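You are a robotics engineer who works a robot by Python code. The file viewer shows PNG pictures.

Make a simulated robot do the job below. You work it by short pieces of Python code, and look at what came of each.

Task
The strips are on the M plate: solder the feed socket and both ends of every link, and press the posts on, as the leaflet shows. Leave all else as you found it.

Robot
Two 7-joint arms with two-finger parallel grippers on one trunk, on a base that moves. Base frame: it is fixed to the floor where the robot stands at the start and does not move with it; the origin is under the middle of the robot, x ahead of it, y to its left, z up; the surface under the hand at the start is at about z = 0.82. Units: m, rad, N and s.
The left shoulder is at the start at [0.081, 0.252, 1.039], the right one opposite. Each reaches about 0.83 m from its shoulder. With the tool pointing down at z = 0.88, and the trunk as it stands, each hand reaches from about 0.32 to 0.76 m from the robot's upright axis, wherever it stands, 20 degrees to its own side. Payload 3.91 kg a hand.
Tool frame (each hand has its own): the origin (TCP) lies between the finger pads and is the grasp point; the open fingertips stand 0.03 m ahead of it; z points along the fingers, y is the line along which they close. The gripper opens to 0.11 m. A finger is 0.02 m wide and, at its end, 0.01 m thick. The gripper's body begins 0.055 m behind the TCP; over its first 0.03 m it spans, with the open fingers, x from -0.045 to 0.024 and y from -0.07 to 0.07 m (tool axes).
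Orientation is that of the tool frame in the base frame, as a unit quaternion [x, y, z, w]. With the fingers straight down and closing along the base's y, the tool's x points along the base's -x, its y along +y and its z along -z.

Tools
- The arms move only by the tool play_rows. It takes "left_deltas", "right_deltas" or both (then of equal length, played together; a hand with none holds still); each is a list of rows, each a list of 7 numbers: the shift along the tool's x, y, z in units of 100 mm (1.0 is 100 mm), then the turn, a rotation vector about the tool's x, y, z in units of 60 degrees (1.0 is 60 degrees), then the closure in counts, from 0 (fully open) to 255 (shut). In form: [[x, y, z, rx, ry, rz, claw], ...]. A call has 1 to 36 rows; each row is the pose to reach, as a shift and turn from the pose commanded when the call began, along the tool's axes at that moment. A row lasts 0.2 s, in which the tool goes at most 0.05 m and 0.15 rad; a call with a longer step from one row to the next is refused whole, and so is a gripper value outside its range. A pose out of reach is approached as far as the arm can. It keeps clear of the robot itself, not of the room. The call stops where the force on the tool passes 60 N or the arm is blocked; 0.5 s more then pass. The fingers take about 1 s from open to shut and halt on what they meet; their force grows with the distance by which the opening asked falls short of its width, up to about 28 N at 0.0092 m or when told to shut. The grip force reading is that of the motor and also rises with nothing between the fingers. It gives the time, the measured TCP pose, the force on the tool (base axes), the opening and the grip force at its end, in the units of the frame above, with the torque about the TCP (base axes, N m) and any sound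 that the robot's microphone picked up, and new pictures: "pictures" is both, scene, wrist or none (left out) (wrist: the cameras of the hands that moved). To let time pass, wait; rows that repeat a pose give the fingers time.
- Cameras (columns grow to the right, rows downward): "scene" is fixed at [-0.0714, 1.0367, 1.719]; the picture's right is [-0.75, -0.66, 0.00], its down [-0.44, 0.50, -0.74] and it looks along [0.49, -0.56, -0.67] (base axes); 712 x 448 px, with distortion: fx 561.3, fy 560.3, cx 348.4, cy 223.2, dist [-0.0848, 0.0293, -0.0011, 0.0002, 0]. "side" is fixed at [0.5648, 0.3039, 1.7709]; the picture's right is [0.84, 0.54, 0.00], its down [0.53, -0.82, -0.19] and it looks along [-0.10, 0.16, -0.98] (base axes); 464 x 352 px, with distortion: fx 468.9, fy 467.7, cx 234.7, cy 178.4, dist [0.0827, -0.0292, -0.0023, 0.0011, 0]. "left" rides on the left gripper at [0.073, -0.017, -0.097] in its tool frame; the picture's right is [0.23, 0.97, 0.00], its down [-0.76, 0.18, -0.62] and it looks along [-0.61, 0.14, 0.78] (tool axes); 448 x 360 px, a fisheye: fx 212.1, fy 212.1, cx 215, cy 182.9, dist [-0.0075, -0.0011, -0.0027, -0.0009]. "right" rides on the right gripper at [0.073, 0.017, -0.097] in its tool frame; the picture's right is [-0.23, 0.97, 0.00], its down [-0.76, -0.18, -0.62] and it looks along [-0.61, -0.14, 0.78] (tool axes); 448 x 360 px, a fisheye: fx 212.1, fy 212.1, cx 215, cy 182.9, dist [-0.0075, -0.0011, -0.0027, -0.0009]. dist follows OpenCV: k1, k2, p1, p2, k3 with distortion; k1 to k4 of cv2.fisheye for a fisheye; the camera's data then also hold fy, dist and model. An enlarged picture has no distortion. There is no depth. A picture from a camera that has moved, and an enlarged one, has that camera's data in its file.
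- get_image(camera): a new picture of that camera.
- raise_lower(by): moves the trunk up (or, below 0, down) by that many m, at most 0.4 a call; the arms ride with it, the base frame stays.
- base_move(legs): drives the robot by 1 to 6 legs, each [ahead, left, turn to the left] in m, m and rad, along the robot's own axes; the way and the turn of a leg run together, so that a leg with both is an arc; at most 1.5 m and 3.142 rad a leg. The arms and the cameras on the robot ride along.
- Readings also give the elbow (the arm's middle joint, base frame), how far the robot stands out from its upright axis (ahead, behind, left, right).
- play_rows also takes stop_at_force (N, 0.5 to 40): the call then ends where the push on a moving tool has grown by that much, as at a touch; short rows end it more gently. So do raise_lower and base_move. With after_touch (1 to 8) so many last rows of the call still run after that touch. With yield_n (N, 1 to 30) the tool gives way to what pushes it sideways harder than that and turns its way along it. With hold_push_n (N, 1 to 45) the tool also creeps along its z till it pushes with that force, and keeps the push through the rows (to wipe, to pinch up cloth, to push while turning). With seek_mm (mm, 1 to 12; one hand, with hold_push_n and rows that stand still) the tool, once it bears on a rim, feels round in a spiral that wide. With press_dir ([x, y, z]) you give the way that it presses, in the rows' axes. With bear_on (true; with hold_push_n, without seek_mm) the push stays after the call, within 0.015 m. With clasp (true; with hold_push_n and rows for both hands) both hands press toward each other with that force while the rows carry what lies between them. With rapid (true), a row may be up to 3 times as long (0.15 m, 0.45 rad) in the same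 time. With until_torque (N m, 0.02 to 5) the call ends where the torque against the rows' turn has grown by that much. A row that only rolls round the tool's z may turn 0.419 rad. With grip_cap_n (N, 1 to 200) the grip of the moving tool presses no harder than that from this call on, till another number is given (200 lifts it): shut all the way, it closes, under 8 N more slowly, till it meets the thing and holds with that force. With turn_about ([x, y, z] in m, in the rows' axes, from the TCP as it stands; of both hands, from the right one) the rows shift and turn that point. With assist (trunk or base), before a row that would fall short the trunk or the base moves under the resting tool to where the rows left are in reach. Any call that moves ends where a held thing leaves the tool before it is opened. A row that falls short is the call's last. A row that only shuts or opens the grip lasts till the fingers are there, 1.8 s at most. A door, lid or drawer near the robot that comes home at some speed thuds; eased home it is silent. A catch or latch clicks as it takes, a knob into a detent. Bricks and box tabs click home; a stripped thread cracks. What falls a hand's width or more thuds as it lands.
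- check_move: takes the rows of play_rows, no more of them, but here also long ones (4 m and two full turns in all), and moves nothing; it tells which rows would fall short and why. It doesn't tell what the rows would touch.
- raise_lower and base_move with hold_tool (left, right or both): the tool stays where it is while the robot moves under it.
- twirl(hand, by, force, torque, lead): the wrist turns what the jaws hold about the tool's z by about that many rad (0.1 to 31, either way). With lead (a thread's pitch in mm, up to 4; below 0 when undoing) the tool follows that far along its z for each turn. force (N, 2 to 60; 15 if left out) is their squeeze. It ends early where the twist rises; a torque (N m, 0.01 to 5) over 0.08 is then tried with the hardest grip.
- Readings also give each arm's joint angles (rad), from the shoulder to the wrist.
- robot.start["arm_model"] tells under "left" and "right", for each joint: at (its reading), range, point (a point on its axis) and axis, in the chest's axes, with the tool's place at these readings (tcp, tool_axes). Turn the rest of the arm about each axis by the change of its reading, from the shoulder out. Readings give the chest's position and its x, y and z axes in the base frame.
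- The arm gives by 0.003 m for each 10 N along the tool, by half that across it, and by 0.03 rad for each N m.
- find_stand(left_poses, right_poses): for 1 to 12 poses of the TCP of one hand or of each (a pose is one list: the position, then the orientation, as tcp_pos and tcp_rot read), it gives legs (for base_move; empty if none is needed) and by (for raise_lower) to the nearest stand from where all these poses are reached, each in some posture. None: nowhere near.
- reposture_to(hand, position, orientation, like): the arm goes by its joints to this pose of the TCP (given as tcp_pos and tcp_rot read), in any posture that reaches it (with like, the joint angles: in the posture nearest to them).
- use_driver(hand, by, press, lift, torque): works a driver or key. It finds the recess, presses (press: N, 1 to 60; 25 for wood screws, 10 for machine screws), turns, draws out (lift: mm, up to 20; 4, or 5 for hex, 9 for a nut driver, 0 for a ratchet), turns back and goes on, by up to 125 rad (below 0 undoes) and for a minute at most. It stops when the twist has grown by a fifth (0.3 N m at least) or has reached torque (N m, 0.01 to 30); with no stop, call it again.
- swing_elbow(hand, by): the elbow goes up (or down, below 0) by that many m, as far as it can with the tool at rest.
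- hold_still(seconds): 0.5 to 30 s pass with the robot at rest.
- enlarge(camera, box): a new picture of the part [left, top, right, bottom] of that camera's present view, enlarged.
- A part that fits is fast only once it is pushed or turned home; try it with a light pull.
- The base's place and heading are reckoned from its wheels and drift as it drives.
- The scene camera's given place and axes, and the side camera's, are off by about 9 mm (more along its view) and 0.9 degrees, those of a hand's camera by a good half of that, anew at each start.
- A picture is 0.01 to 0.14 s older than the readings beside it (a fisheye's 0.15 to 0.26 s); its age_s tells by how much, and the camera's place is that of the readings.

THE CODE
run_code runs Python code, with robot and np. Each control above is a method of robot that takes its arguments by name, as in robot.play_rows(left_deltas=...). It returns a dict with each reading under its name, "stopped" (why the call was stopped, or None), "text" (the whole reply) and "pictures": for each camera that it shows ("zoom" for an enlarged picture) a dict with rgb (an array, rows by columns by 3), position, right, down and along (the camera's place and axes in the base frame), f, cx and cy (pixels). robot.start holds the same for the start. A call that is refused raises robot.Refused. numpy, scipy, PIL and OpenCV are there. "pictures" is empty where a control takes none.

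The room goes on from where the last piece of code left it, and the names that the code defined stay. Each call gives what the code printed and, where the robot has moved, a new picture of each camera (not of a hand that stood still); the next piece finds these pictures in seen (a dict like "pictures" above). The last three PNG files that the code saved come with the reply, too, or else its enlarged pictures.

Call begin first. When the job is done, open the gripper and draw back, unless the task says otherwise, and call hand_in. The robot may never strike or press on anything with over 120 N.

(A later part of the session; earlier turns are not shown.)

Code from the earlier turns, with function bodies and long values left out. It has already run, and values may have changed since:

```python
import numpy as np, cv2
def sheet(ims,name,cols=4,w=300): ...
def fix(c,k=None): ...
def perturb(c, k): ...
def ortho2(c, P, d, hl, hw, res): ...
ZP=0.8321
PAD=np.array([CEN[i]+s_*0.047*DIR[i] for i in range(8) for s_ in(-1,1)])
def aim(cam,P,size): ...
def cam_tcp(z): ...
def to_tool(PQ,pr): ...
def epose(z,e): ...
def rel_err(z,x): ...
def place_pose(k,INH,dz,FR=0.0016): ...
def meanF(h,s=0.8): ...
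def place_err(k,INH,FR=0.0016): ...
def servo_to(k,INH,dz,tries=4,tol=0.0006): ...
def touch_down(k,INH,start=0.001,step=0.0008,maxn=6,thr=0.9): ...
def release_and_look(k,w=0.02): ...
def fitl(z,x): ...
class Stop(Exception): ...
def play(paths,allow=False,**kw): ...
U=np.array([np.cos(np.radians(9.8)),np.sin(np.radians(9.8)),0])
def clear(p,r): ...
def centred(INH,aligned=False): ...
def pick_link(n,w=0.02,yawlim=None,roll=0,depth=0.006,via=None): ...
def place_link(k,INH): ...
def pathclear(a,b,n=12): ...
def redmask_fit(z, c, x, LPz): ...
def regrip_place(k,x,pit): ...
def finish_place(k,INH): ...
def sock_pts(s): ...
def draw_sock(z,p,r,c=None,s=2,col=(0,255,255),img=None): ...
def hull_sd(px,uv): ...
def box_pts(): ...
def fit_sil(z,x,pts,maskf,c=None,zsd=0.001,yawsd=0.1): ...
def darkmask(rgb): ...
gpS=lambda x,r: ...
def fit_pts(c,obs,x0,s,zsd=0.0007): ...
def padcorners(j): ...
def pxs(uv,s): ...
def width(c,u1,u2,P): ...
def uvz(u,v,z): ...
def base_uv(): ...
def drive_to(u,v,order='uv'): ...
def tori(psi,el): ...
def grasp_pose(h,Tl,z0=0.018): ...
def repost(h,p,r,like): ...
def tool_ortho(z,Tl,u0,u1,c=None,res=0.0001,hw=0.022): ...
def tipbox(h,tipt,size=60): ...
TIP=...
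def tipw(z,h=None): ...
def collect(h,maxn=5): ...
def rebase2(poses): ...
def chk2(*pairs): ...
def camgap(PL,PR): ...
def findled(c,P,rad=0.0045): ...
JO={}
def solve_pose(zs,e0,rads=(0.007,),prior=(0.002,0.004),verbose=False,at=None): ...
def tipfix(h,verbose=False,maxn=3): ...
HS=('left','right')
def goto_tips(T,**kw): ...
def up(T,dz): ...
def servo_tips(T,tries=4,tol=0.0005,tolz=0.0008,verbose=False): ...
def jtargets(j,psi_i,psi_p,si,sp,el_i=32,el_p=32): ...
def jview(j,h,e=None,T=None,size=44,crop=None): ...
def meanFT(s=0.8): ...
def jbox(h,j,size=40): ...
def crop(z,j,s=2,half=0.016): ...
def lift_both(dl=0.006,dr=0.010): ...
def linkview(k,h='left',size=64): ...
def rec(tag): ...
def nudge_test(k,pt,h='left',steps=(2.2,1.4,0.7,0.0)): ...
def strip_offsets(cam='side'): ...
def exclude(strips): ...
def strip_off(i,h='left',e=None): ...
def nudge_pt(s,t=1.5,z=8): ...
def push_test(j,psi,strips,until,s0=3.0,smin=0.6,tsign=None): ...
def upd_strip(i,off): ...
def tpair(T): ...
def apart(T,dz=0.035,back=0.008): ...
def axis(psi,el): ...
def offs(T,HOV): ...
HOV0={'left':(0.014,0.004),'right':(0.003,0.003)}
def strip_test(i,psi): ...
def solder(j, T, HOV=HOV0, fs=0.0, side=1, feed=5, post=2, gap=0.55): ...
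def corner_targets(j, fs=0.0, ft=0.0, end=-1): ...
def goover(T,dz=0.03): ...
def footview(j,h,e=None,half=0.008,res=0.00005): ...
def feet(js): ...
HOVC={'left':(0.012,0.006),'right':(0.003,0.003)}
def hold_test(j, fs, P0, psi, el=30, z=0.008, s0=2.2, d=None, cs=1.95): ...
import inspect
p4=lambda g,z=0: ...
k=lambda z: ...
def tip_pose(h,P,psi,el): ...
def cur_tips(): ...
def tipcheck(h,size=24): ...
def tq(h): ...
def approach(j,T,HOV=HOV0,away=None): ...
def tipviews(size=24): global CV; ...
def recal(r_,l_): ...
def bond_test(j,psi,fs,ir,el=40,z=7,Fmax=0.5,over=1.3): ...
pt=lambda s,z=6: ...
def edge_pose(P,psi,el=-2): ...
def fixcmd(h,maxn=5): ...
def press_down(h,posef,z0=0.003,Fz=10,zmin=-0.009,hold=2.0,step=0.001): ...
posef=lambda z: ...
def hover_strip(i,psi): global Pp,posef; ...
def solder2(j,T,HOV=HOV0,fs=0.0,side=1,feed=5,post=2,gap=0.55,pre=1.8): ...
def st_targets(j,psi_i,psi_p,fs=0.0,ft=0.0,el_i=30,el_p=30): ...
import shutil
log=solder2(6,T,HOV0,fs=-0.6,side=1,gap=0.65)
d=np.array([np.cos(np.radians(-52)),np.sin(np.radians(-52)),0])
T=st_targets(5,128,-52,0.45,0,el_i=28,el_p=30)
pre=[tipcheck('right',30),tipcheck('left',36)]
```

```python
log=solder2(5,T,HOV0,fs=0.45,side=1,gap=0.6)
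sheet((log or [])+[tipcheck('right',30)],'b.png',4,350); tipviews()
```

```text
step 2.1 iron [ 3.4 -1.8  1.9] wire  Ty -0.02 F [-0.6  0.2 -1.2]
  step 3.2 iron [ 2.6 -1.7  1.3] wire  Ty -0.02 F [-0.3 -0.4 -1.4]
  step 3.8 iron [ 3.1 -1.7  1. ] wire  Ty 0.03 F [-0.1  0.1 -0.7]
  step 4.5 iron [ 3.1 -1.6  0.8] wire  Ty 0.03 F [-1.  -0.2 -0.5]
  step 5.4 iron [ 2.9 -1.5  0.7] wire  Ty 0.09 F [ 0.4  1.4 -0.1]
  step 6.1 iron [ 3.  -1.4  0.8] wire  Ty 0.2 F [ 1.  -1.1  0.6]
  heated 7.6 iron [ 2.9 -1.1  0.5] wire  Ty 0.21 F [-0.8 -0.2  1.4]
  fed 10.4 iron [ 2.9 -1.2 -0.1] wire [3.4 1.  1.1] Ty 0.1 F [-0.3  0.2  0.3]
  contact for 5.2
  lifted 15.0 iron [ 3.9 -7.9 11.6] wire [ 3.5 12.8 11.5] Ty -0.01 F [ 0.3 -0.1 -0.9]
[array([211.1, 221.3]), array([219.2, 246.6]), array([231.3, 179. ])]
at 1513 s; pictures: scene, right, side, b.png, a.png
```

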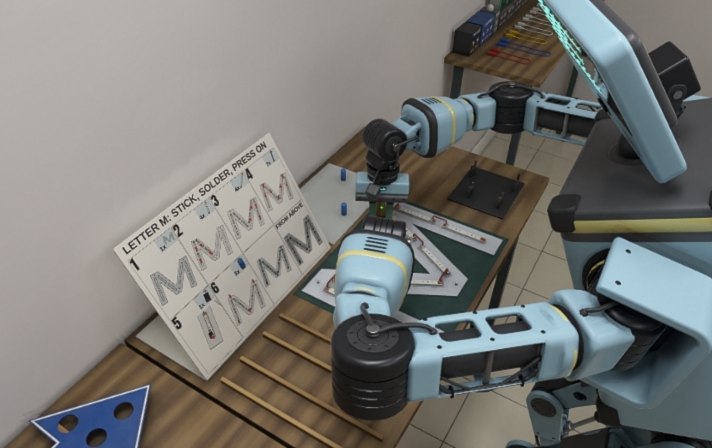

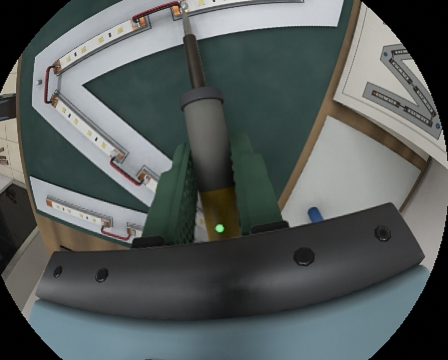

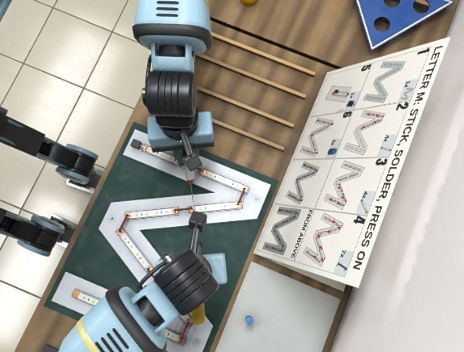

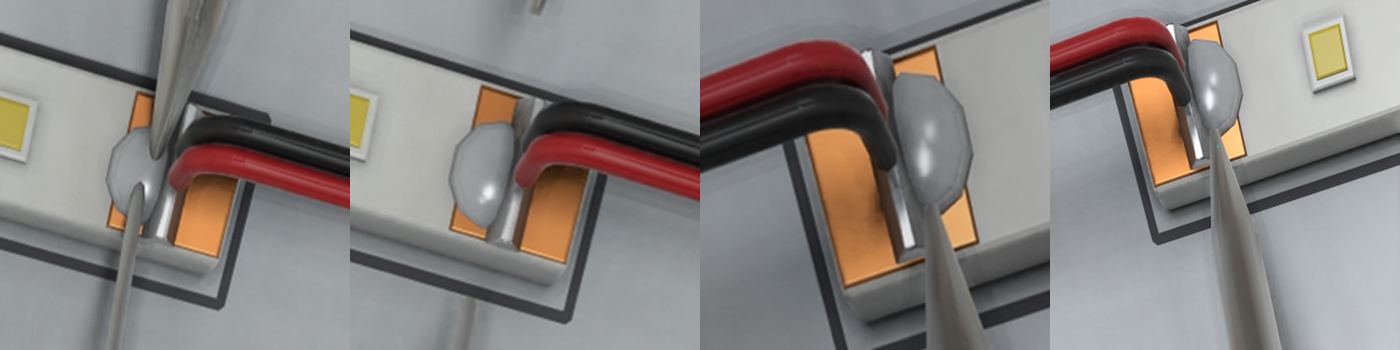

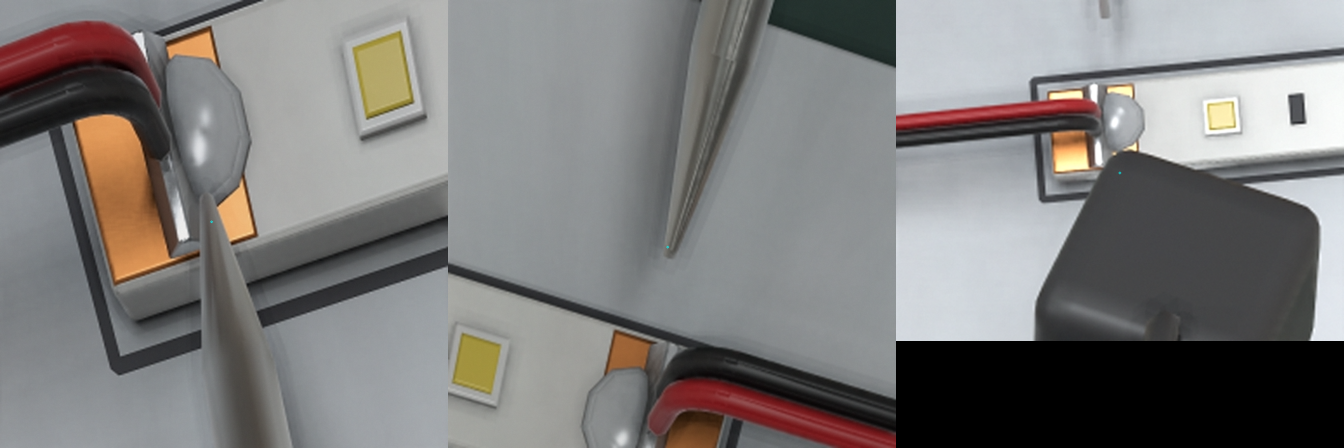

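```python
recal((207,199.5),(220.5,251.5))
for j in (4,3):
    T,side=corner_targets(j); T={'right':(T['right'][0],T['right'][1],28),'left':T['left']}
    print(j,side,chk2(tpair(apart(T,0.03,0.012)),tpair(T))[:300],camgap(*tpair(T)),[np.round(clear(*p),3) for p in tpair(T)])
for j in (2,1,0):
    T=st_targets(j,99.8,-80.2,el_i=28)
    print(j,chk2(tpair(apart(T,0.03,0.012)),tpair(T))[:300],camgap(*tpair(T)),[np.round(clear(*p),3) for p in tpair(T)])
```

```text
[0.12, 0.12] new [95.5277 -0.412  79.5611] old [94.676  -0.4677 80.6118]
{'left': 0.0, 'right': np.float64(9.467290170823997)}
4 1 every row is in reach 0.08704431584449028 [array([ 0.25 ,  0.097, -0.27 ]), array([ 0.253,  0.103, -0.064])]
3 -1 every row is in reach 0.08704198593988127 [array([ 0.25 ,  0.097, -0.306]), array([ 0.253,  0.099, -0.1  ])]
2 every row is in reach 0.07848298937250349 [array([ 0.303,  0.133, -0.319]), array([ 0.303,  0.142, -0.098])]
1 every row is in reach 0.07849189882643265 [array([ 0.346,  0.17 , -0.319]), array([ 0.344,  0.178, -0.098])]
0 every row is in reach 0.07848236951735836 [array([ 0.433,  0.246, -0.319]), array([ 0.433,  0.254, -0.098])]
at 1513 s; pictures: scene, side
```

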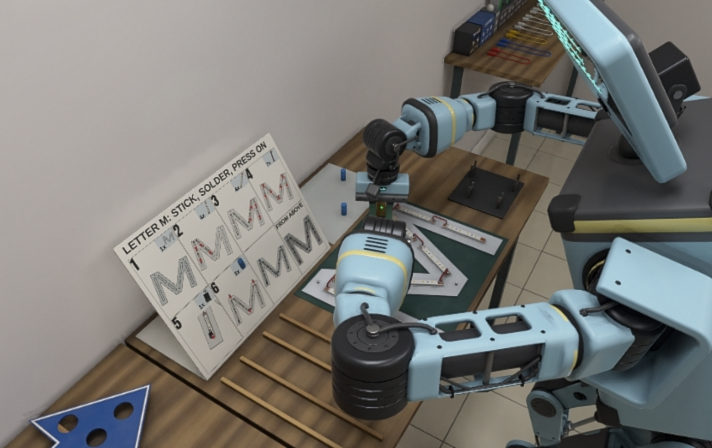

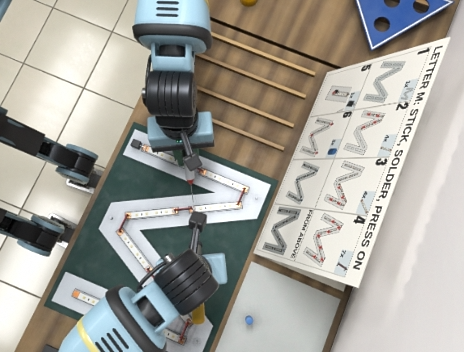

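```python
def ct(j,fs=0,ft=0):
    T,side=corner_targets(j,fs,ft); return {'right':(T['right'][0],T['right'][1],28),'left':T['left']},side
T,side=ct(3); goover(T); feet([3,4]); sheet([tipcheck('right',30),tipcheck('left',36)],'b.png',2,400)
```

```text
leaflet [0.116, 0.111]
at 1518 s; pictures: scene, right, left, side, a.png, b.png
```

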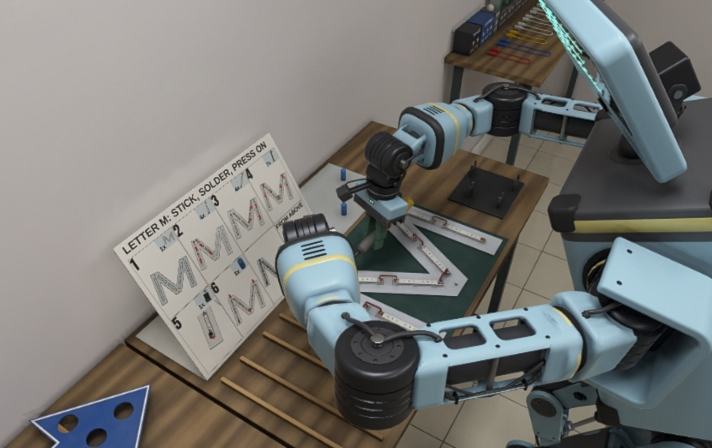

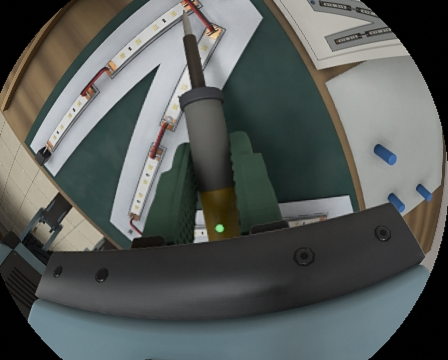

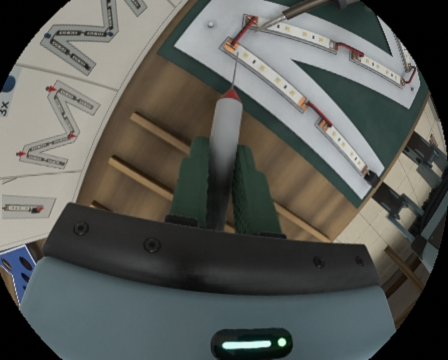

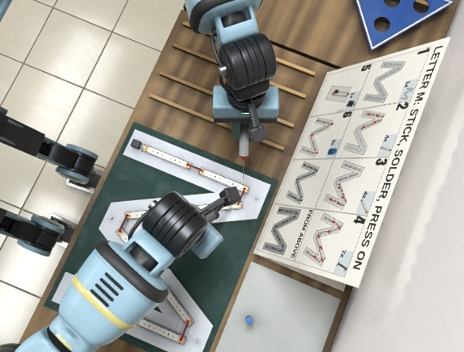

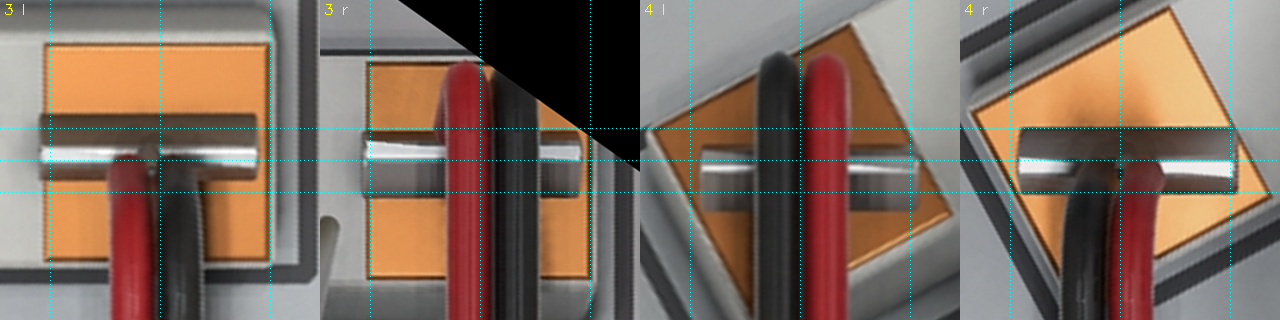

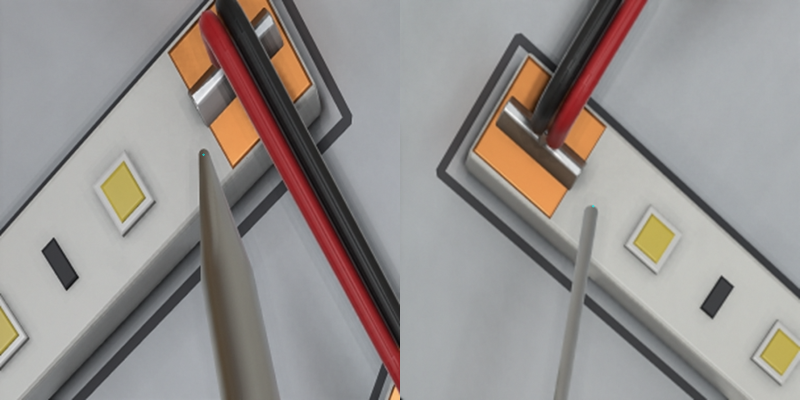

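```python
T,side=ct(3,0.3,-0.35); approach(3,T,HOVC,away=-U)
sheet([tipcheck('right',30),tipcheck('left',36)],'b.png',2,400)
```

```text
joint 3 every row is in reach camgap 0.087 leaflet [0.098, 0.1]
   left err u,v,z [ 0.87  0.13 -0.01] sd [0.02 0.02 0.1 ]
   right err u,v,z [-1.13 -0.21 -1.21] sd [0.02 0.03 0.09]
   left err u,v,z [-0.29 -0.27 -0.08] sd [0.02 0.03 0.08]
   right err u,v,z [-0.59  0.12 -0.31] sd [0.02 0.03 0.08]
   right err u,v,z [ 0.67 -0.1   0.95] sd [0.02 0.02 0.07]
   left err u,v,z [-0.38 -0.15 -0.38] sd [0.01 0.03 0.1 ]
   right err u,v,z [ 0.15 -0.45  0.35] sd [0.02 0.02 0.08]
  torques 0.03 0.03
at 1526 s; pictures: scene, right, left, side, b.png
```

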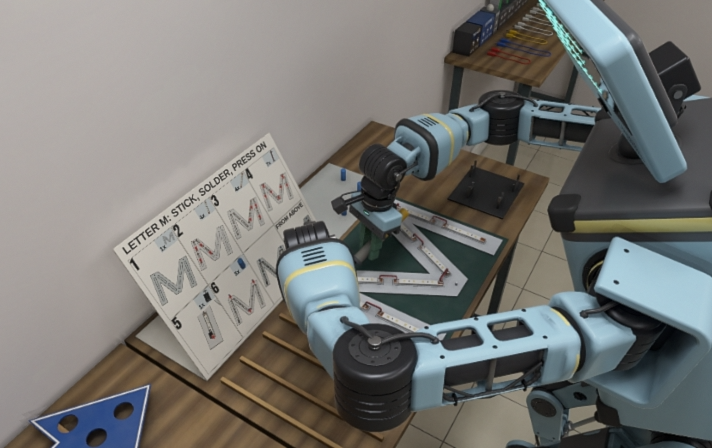

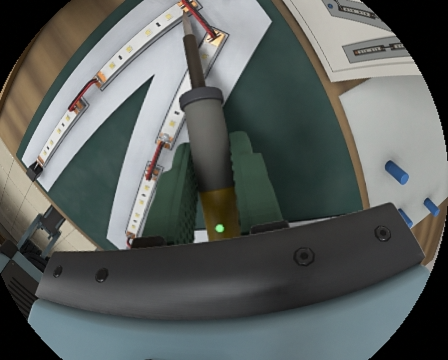

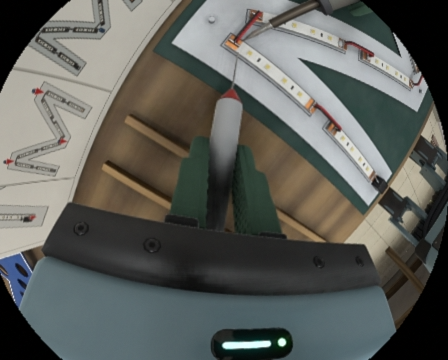

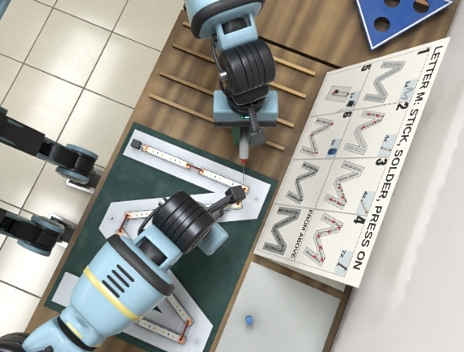

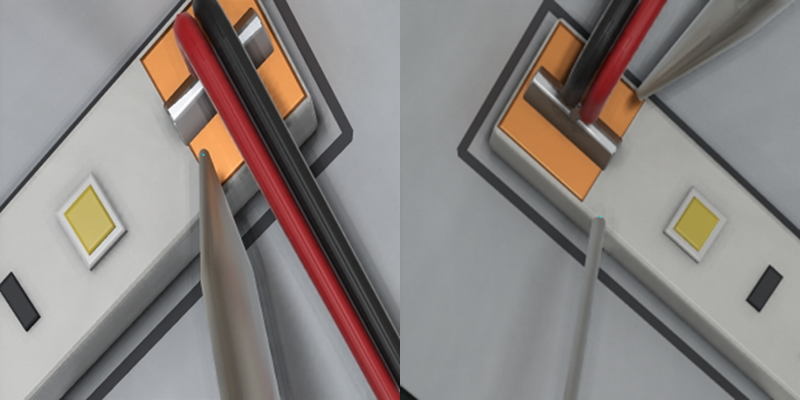

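```python
log=solder2(3,T,HOVC,fs=0.3,side=side,gap=0.6)
sheet((log or [])+[tipcheck('right',30)],'b.png',4,350); feet([3,4])
```

```text
step 1.9 iron [-2.4  3.3  2.7] wire  Ty 0.0 F [ 0.3  0.  -1. ]
  step 2.8 iron [-2.9  3.9  2.2] wire  Ty 0.01 F [ 0.6  0.9 -1.3]
  step 3.5 iron [-2.9  3.8  1.5] wire  Ty -0.02 F [ 0.6 -0.2 -1.1]
  step 4.2 iron [-1.8  4.2  0.9] wire  Ty 0.02 F [-0.9 -0.1 -1.7]
  step 4.9 iron [-1.9  4.   0.6] wire  Ty 0.01 F [-0.5 -0.5 -0.7]
  step 5.6 iron [-1.6  4.   0.6] wire  Ty 0.02 F [ 0.2  0.  -0.6]
  step 6.3 iron [-1.3  3.8  0.5] wire  Ty 0.19 F [ 0.3 -0.4  1.2]
  heated 7.8 iron [-1.3  3.8  0.4] wire  Ty 0.22 F [ 0.4 -0.1 -0.2]
  fed 10.5 iron [-1.3  3.9  0.3] wire [0.4 4.7 3.7] Ty 0.19 F [-0.4 -0.5  1.4]
  contact for 5.1
  lifted 15.4 iron [-8.8  6.9 11.5] wire [10.   8.5 15.2] Ty 0.0 F [-0.2  0.3 -1.3]
at 1542 s; pictures: scene, right, side, b.png, a.png
```

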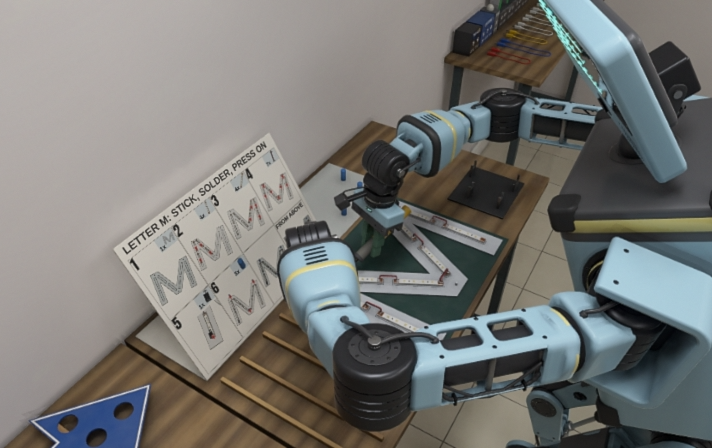

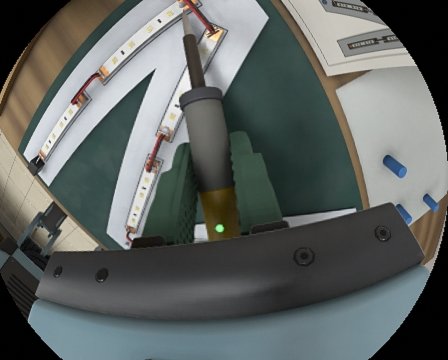

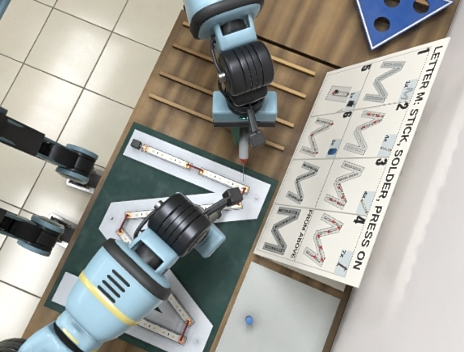

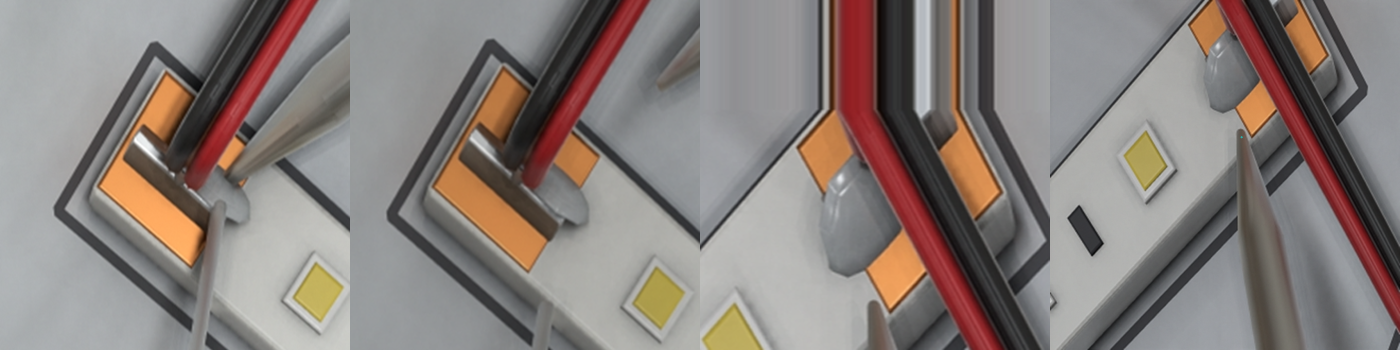

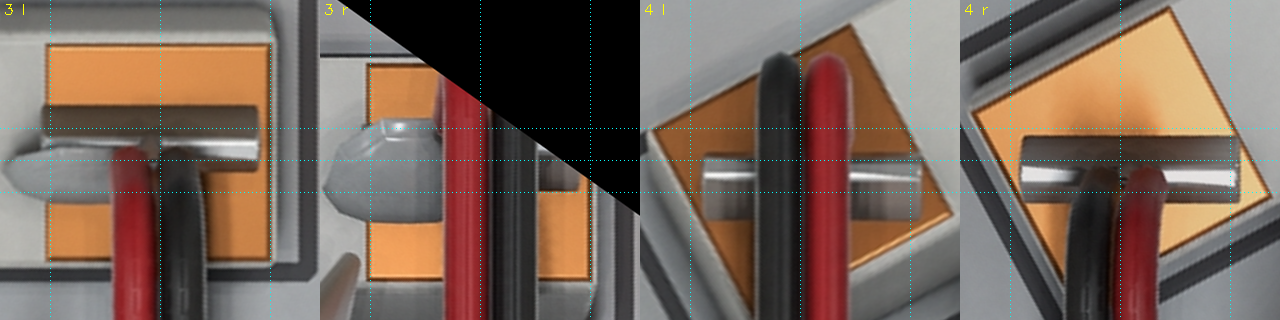

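```python
def linkprof(j,cam='side',e=None,zt=0.015):
    o=JO[j]; b=np.cross([0,0,1],o); Pc=PAD[j]-0.009*o+[0,0,zt]
    z=aim(cam,Pc,22 if cam=='side' else 34); c=fix(z) if cam=='side' else perturb(fix(z),e)
    im=ortho2(c,Pc,o,0.004,0.006,0.00002).astype(float); pr=im.mean(0); red=pr[:,0]-(pr[:,1]+pr[:,2])/2; red=np.clip(red-0.4*red.max(),0,None)
    x=6-np.arange(len(red))*0.02
    return float((red*x).sum()/red.sum()),z
def lat_test(j,psi,fs,ft,sg,ir,el=32,z=7,Fmax=0.6,dmax=0.5,cams=('side',)):
    # the wire's side pushes the link's post along sg*b
    o=JO[j]; b=np.cross([0,0,1],o); d=np.array([np.cos(np.radians(psi)),np.sin(np.radians(psi)),0]); sp=fs+2.0*np.sign(d@o)
    t0=ft-sg*2.95+2.0*(d@b)/abs(d@o)
    pt=lambda g,z=z:{'left':(PAD[j]+(sp*o+(t0-sg*g)*b)*1e-3+[0,0,z*1e-3],psi,el)}
    tx=chk2((tip_pose('left',*pt(5,45)['left']),tip_pose('right',*ir)),(tip_pose('left',*pt(0)['left']),tip_pose('right',*ir))); assert 'every' in tx,tx
    assert clear(*tip_pose('left',*pt(0)['left']))[1]>0.015 and camgap(tip_pose('left',*pt(5,45)['left']),tip_pose('right',*ir))>0.07
    C=cur_tips(); goto_tips({h:(np.r_[C[h][0][:2],max(C[h][0][2],ZP+0.04)],*C[h][1:]) for h in HS},v=0.008,quiet=True)
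    goto_tips({'right':ir},v=0.015,w=0.06,quiet=True)
    goto_tips(pt(5,45),v=0.015,w=0.06,quiet=True)
    goto_tips(pt(5,24),v=0.006,hold=2,quiet=True); servo_tips(pt(5,24),tries=1)
    goto_tips(pt(4,z+1),v=0.003,hold=2,quiet=True); servo_tips(pt(4,z+1),tries=1); goto_tips(pt(2.2),v=0.001,hold=2,quiet=True); servo_tips(pt(2.2),tries=1)
    def meas():
        P,e,tp=tipfix('left',maxn=5); r=[linkprof(j,c,e) for c in cams]; return P,np.array([x[0] for x in r]),r[0][1]
    F0=meanFT(2.0)['left']; P,x0,z0=meas(); g=0.6; ims=[z0['rgb']]
    for i in range(9):
        goto_tips(pt(g),v=0.0005,hold=2,quiet=True); F=meanFT(2.0)['left']-F0; P,x,z1=meas(); gm=(t0-(P-PAD[j])@b*1e3)*sg
        print('  gap cmd',round(g,2),'seen',round(gm,2),'F',round(-sg*F@b,2),'link moved',(sg*(x-x0)).round(3))
        if -sg*F@b>Fmax or sg*(x-x0)[0]>dmax: break
        g-=0.4
    ims.append(z1['rgb']); goto_tips(pt(3),v=0.001,hold=2,quiet=True); P,x,z2=meas(); print('  after',(sg*(x-x0)).round(3)); ims.append(z2['rgb'])
    goto_tips(pt(5,35),v=0.005,quiet=True); sheet(ims,'a.png',3,400)
j=4; print(np.cross([0,0,1],JO[j])@U)
lat_test(4,-70,-0.85,-0.5,1,(uvz(0.50,0.15,0.92),90,28),cams=('side','left'))
```

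```text
0.9999999447217528
   left err u,v,z [ 0.68 -0.69  0.16] sd [0.02 0.04 0.09]
   left err u,v,z [-0.1  -0.25 -0.28] sd [0.02 0.03 0.08]
   left err u,v,z [ 0.01 -0.02 -0.35] sd [0.02 0.03 0.08]
  gap cmd 0.6 seen 1.07 F 0.27 link moved [-0.005  0.038]
  gap cmd 0.2 seen 1.06 F 0.42 link moved [-0.006  0.046]
  gap cmd -0.2 seen 0.06 F 0.87 link moved [0.097 0.035]
  after [ 0.005 -0.005]
at 1566 s; pictures: scene, right, left, side, a.png
```

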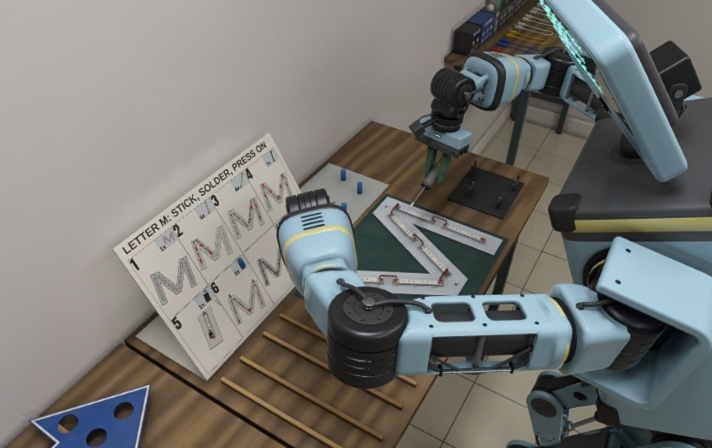

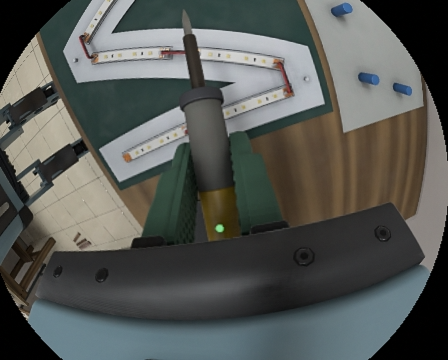

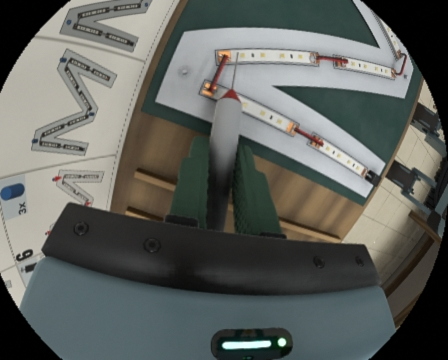

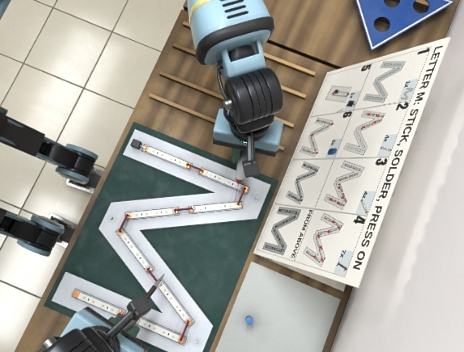

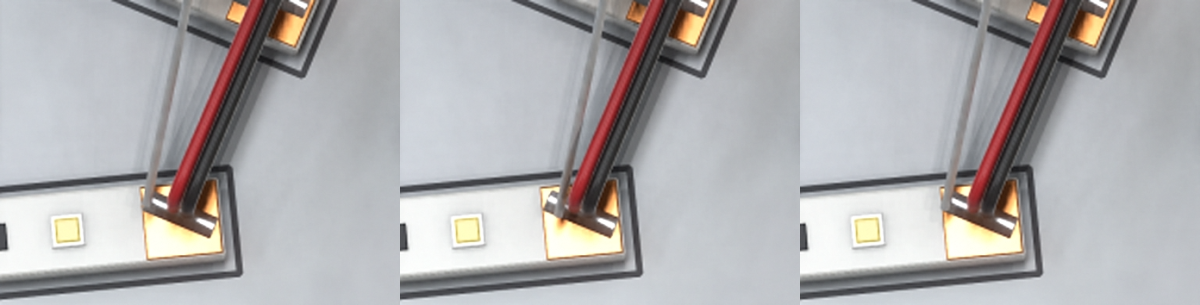

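```python
T,side=ct(4,-0.85,-0.4); goover(T); approach(4,T,HOVC,away=(JO[4]-U)/np.sqrt(2))
sheet([tipcheck('right',30),tipcheck('left',36)],'b.png',2,400)
```

```text
leaflet [0.1, 0.124]
joint 4 every row is in reach camgap 0.087 leaflet [0.098, 0.103]
   left err u,v,z [-0.04  0.44  1.36] sd [0.02 0.04 0.09]
   right err u,v,z [-0.   -0.22  0.57] sd [0.01 0.02 0.04]
   left err u,v,z [ 0.14 -0.47 -0.42] sd [0.01 0.02 0.07]
   right err u,v,z [-0.07 -0.2  -0.19] sd [0.01 0.02 0.04]
   right err u,v,z [ 0.33  0.06 -0.01] sd [0.01 0.02 0.04]
   left err u,v,z [0.9  0.35 0.26] sd [0.01 0.02 0.07]
   left err u,v,z [-0.63 -0.1  -0.2 ] sd [0.01 0.02 0.07]
   left err u,v,z [ 0.05  0.3  -0.27] sd [0.01 0.02 0.07]
  torques 0.04 0.05
at 1579 s; pictures: scene, right, left, side, b.png
```

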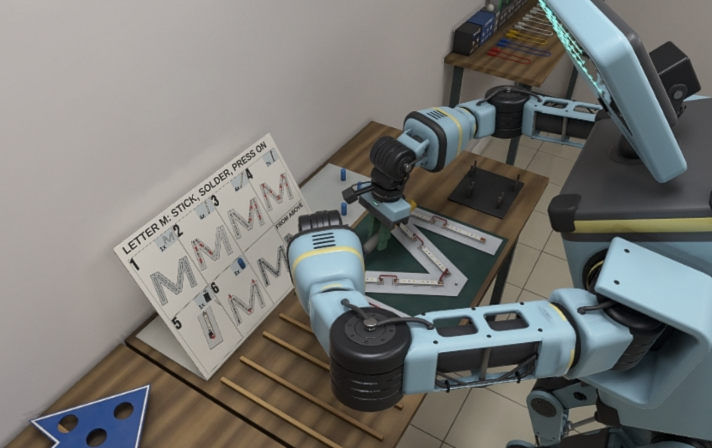

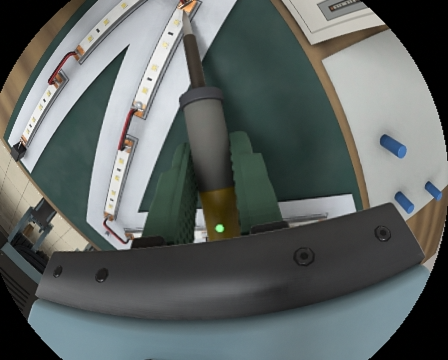

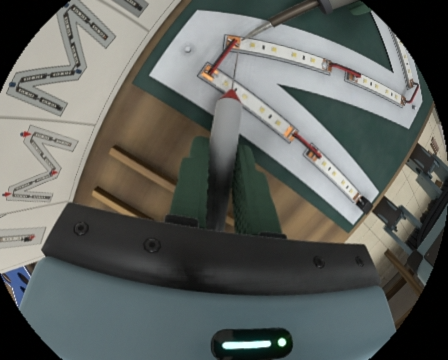

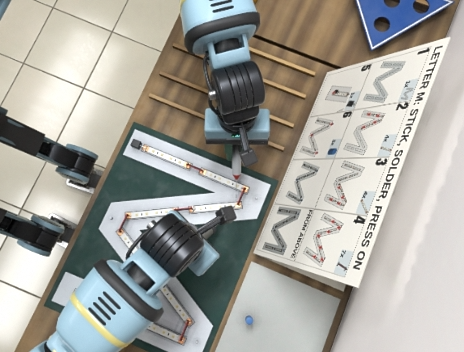

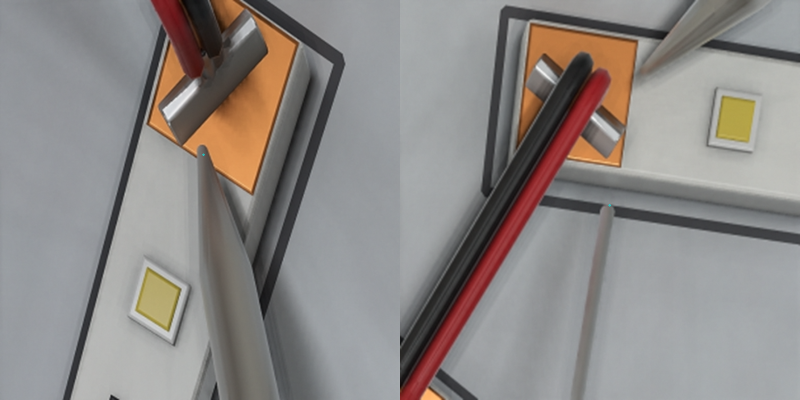

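```python
log=solder2(4,T,HOVC,fs=-0.85,side=side,gap=0.45)
sheet((log or [])+[tipcheck('right',30)],'b.png',4,350)
src=inspect.getsource(lat_test).replace('meanFT(2.0)','meanFT(5.0)'); exec(src); LAT_SRC=src
if log: lat_test(4,-70,-0.85,-0.5,1,(uvz(0.50,0.15,0.92),90,28),cams=('side',))
```

```text
step 1.9 iron [ 2.4 -3.4  2.3] wire  Ty -0.04 F [-0.4  0.6 -2. ]
  step 2.8 iron [ 2.3 -3.3  1.8] wire  Ty -0.06 F [ 0.  -0.4 -1.3]
  step 3.5 iron [ 2.2 -3.3  1.4] wire  Ty -0.04 F [-0.7 -0.3 -1.6]
  step 4.3 iron [ 1.4 -3.6  1.1] wire  Ty -0.01 F [ 0.6  0.3 -1.3]
  step 5.0 iron [ 1.5 -3.1  0.5] wire  Ty -0.0 F [ 0.   0.1 -0.2]
  step 5.7 iron [ 1.3 -3.1  0.3] wire  Ty 0.18 F [ 0.5 -0.7  0.9]
  heated 7.2 iron [ 1.5 -3.1 -0. ] wire  Ty 0.16 F [-0.1 -1.1  2.1]
  fed 9.8 iron [ 1.5 -3.1 -0.1] wire [-0.4 -4.1  4. ] Ty 0.14 F [ 0.5 -1.   0.8]
  contact for 5.0
  lifted 14.6 iron [ 8.6 -5.9 10.8] wire [-9.8 -8.4 16.5] Ty -0.04 F [-0.5  0.9 -0.3]
   left err u,v,z [ 0.28 -0.7  -0.33] sd [0.02 0.04 0.09]
   left err u,v,z [-0.51 -0.52  0.5 ] sd [0.02 0.03 0.08]
   left err u,v,z [-0.65  0.24  0.31] sd [0.02 0.03 0.08]
  gap cmd 0.6 seen 1.02 F 0.06 link moved [0.012]
  gap cmd 0.2 seen 1.02 F 0.18 link moved [0.012]
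  gap cmd -0.2 seen 0.18 F 0.47 link moved [0.031]
  gap cmd -0.6 seen 0.08 F 1.42 link moved [0.063]
  after [0.038]
at 1636 s; pictures: scene, right, left, side, b.png, a.png
```

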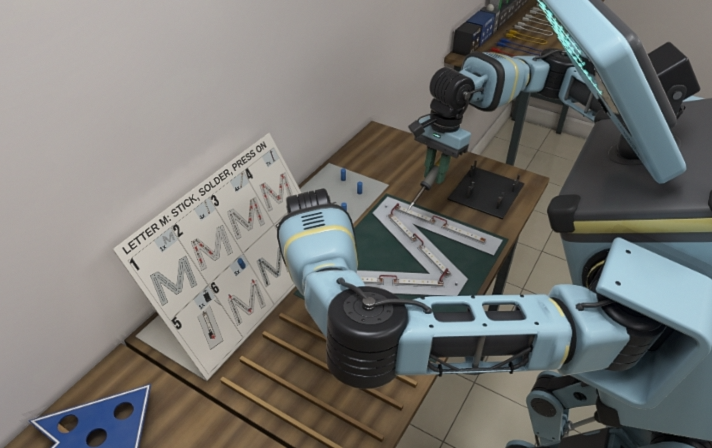

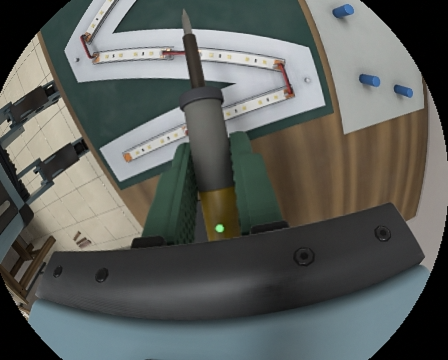

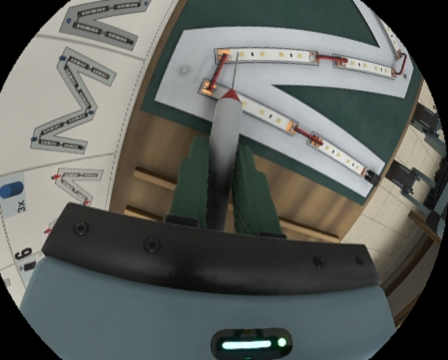

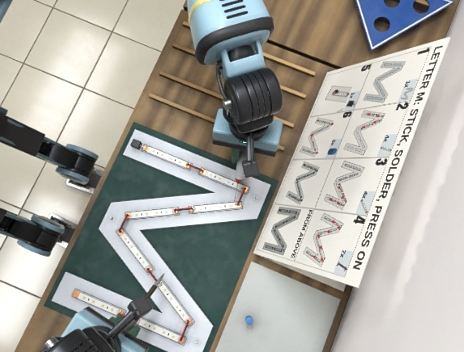

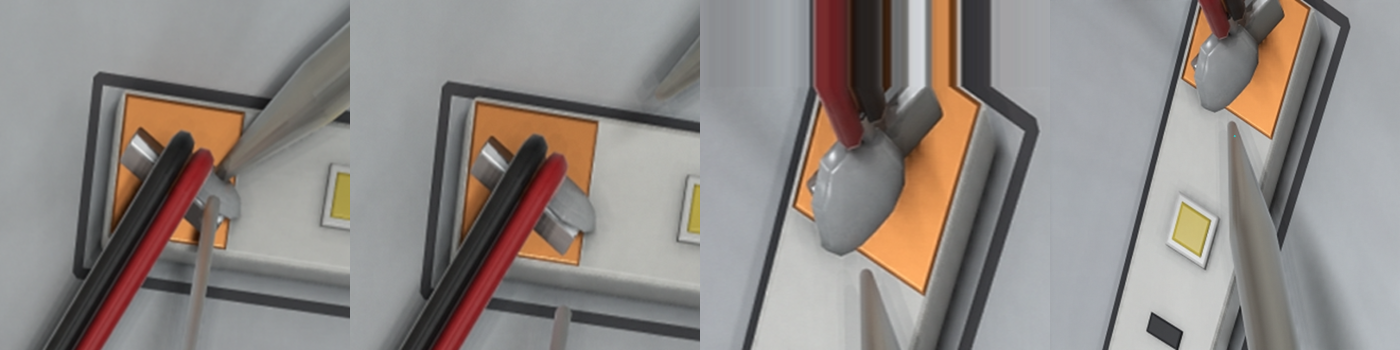

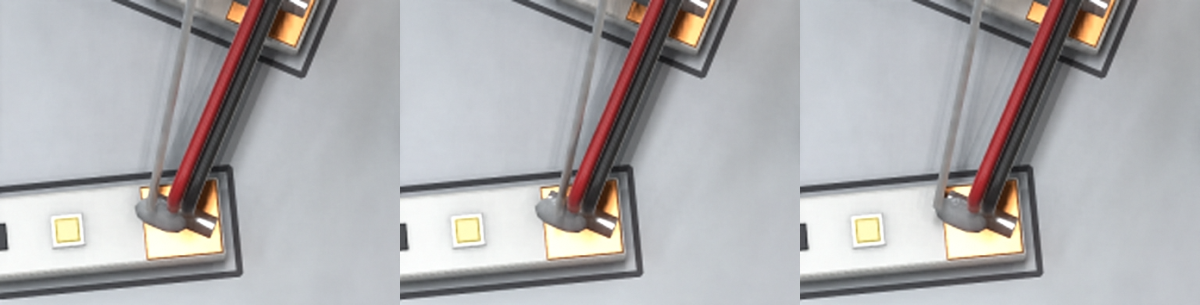

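```python
T=st_targets(2,99.8,-80.2,el_i=28); goover(T); feet([2,1]); shutil.copy('a.png','b.png'); tipviews()
```

```text
leaflet [0.102, 0.157]
[array([216.2, 201.5]), array([207.1, 229. ]), array([229.9, 181.3])]
at 1640 s; pictures: scene, right, left, side, b.png, a.png
```

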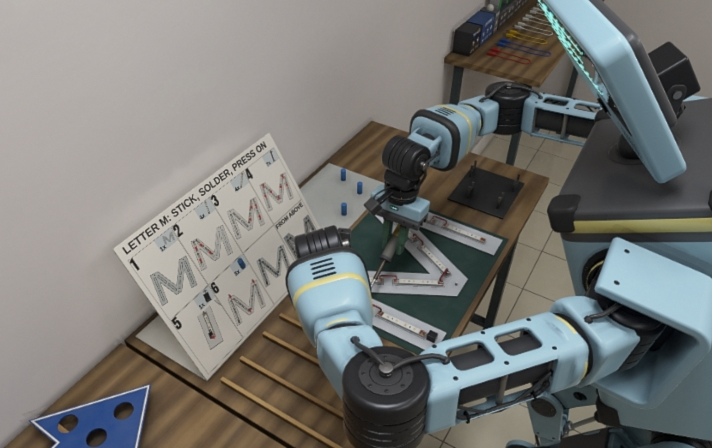

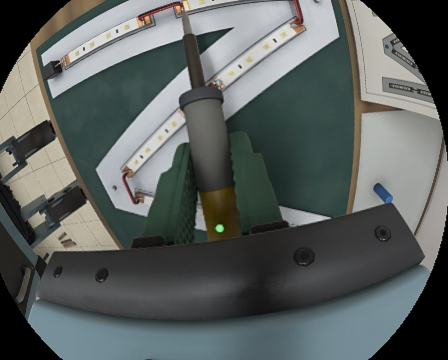

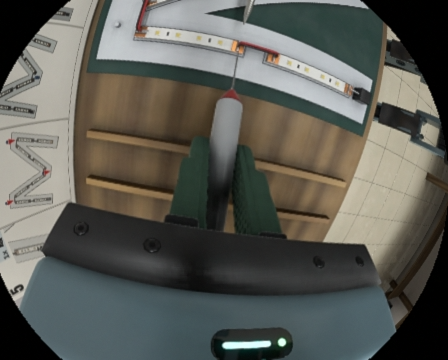

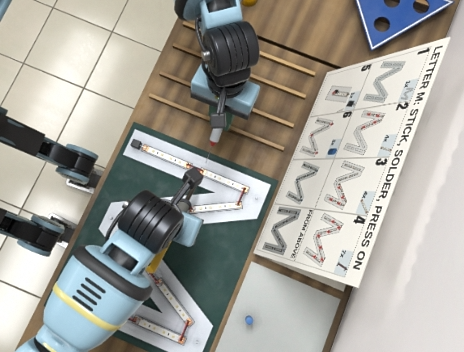

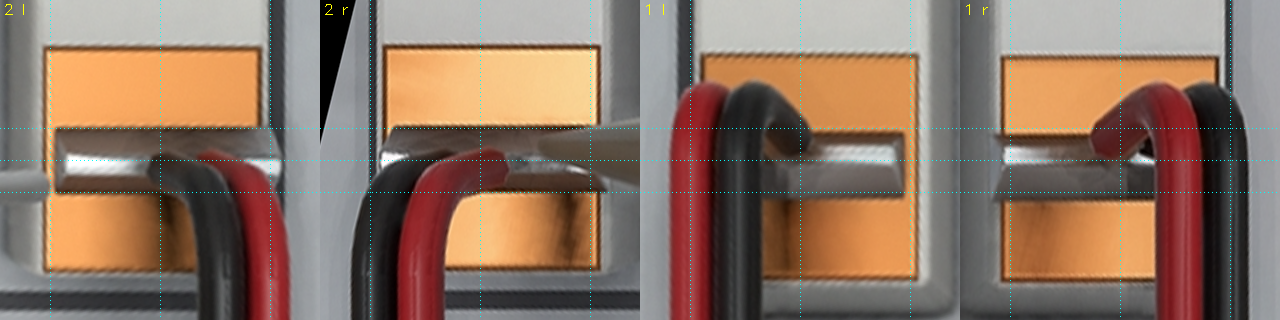

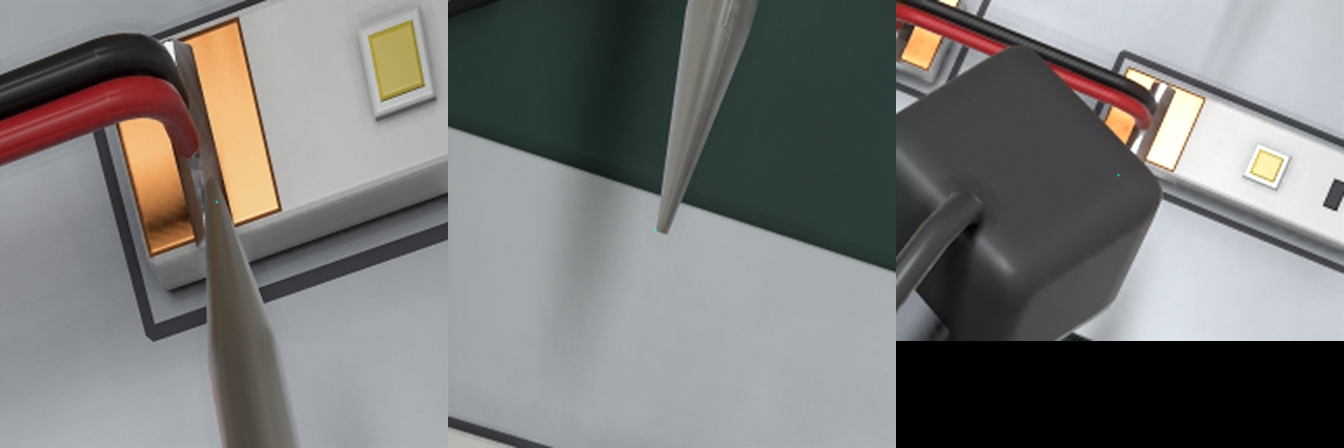

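```python
recal((212,181),(215.5,228.5)); TIP['right'][1]=-0.00045
T=st_targets(2,99.8,-80.2,-0.1,-0.6,el_i=28); approach(2,T,HOV0)
sheet([tipcheck('right',30),tipcheck('left',36)],'b.png',2,400); tipviews()
```

```text
[0.34, 0.34] new [96.2041 -0.556  77.9806] old [95.5277 -0.412  79.5611]
{'left': 0.0, 'right': np.float64(10.229509576854664)}
joint 2 every row is in reach camgap 0.077 leaflet [0.133, 0.142]
   left err u,v,z [1.52 0.59 0.12] sd [0.04 0.1  0.07]
   right err u,v,z [-0.45 -0.71  0.32] sd [0.03 0.03 0.05]
   left err u,v,z [-0.53 -0.99 -0.96] sd [0.03 0.05 0.08]
   right err u,v,z [0.27 0.39 0.13] sd [0.01 0.01 0.04]
   right err u,v,z [-0.19  0.62 -0.29] sd [0.01 0.01 0.04]
   left err u,v,z [-0.24  0.62 -0.61] sd [0.03 0.05 0.07]
   right err u,v,z [ 0.2  -0.27 -0.88] sd [0.01 0.01 0.04]
   left err u,v,z [-0.62 -0.44  0.68] sd [0.03 0.04 0.08]
   left err u,v,z [ 0.37  0.19 -0.17] sd [0.03 0.05 0.07]
  torques 0.03 0.04
[array([219.1, 183.1]), array([226.7, 216.5]), array([231.3, 183.1])]
at 1650 s; pictures: scene, right, left, side, b.png, a.png
```

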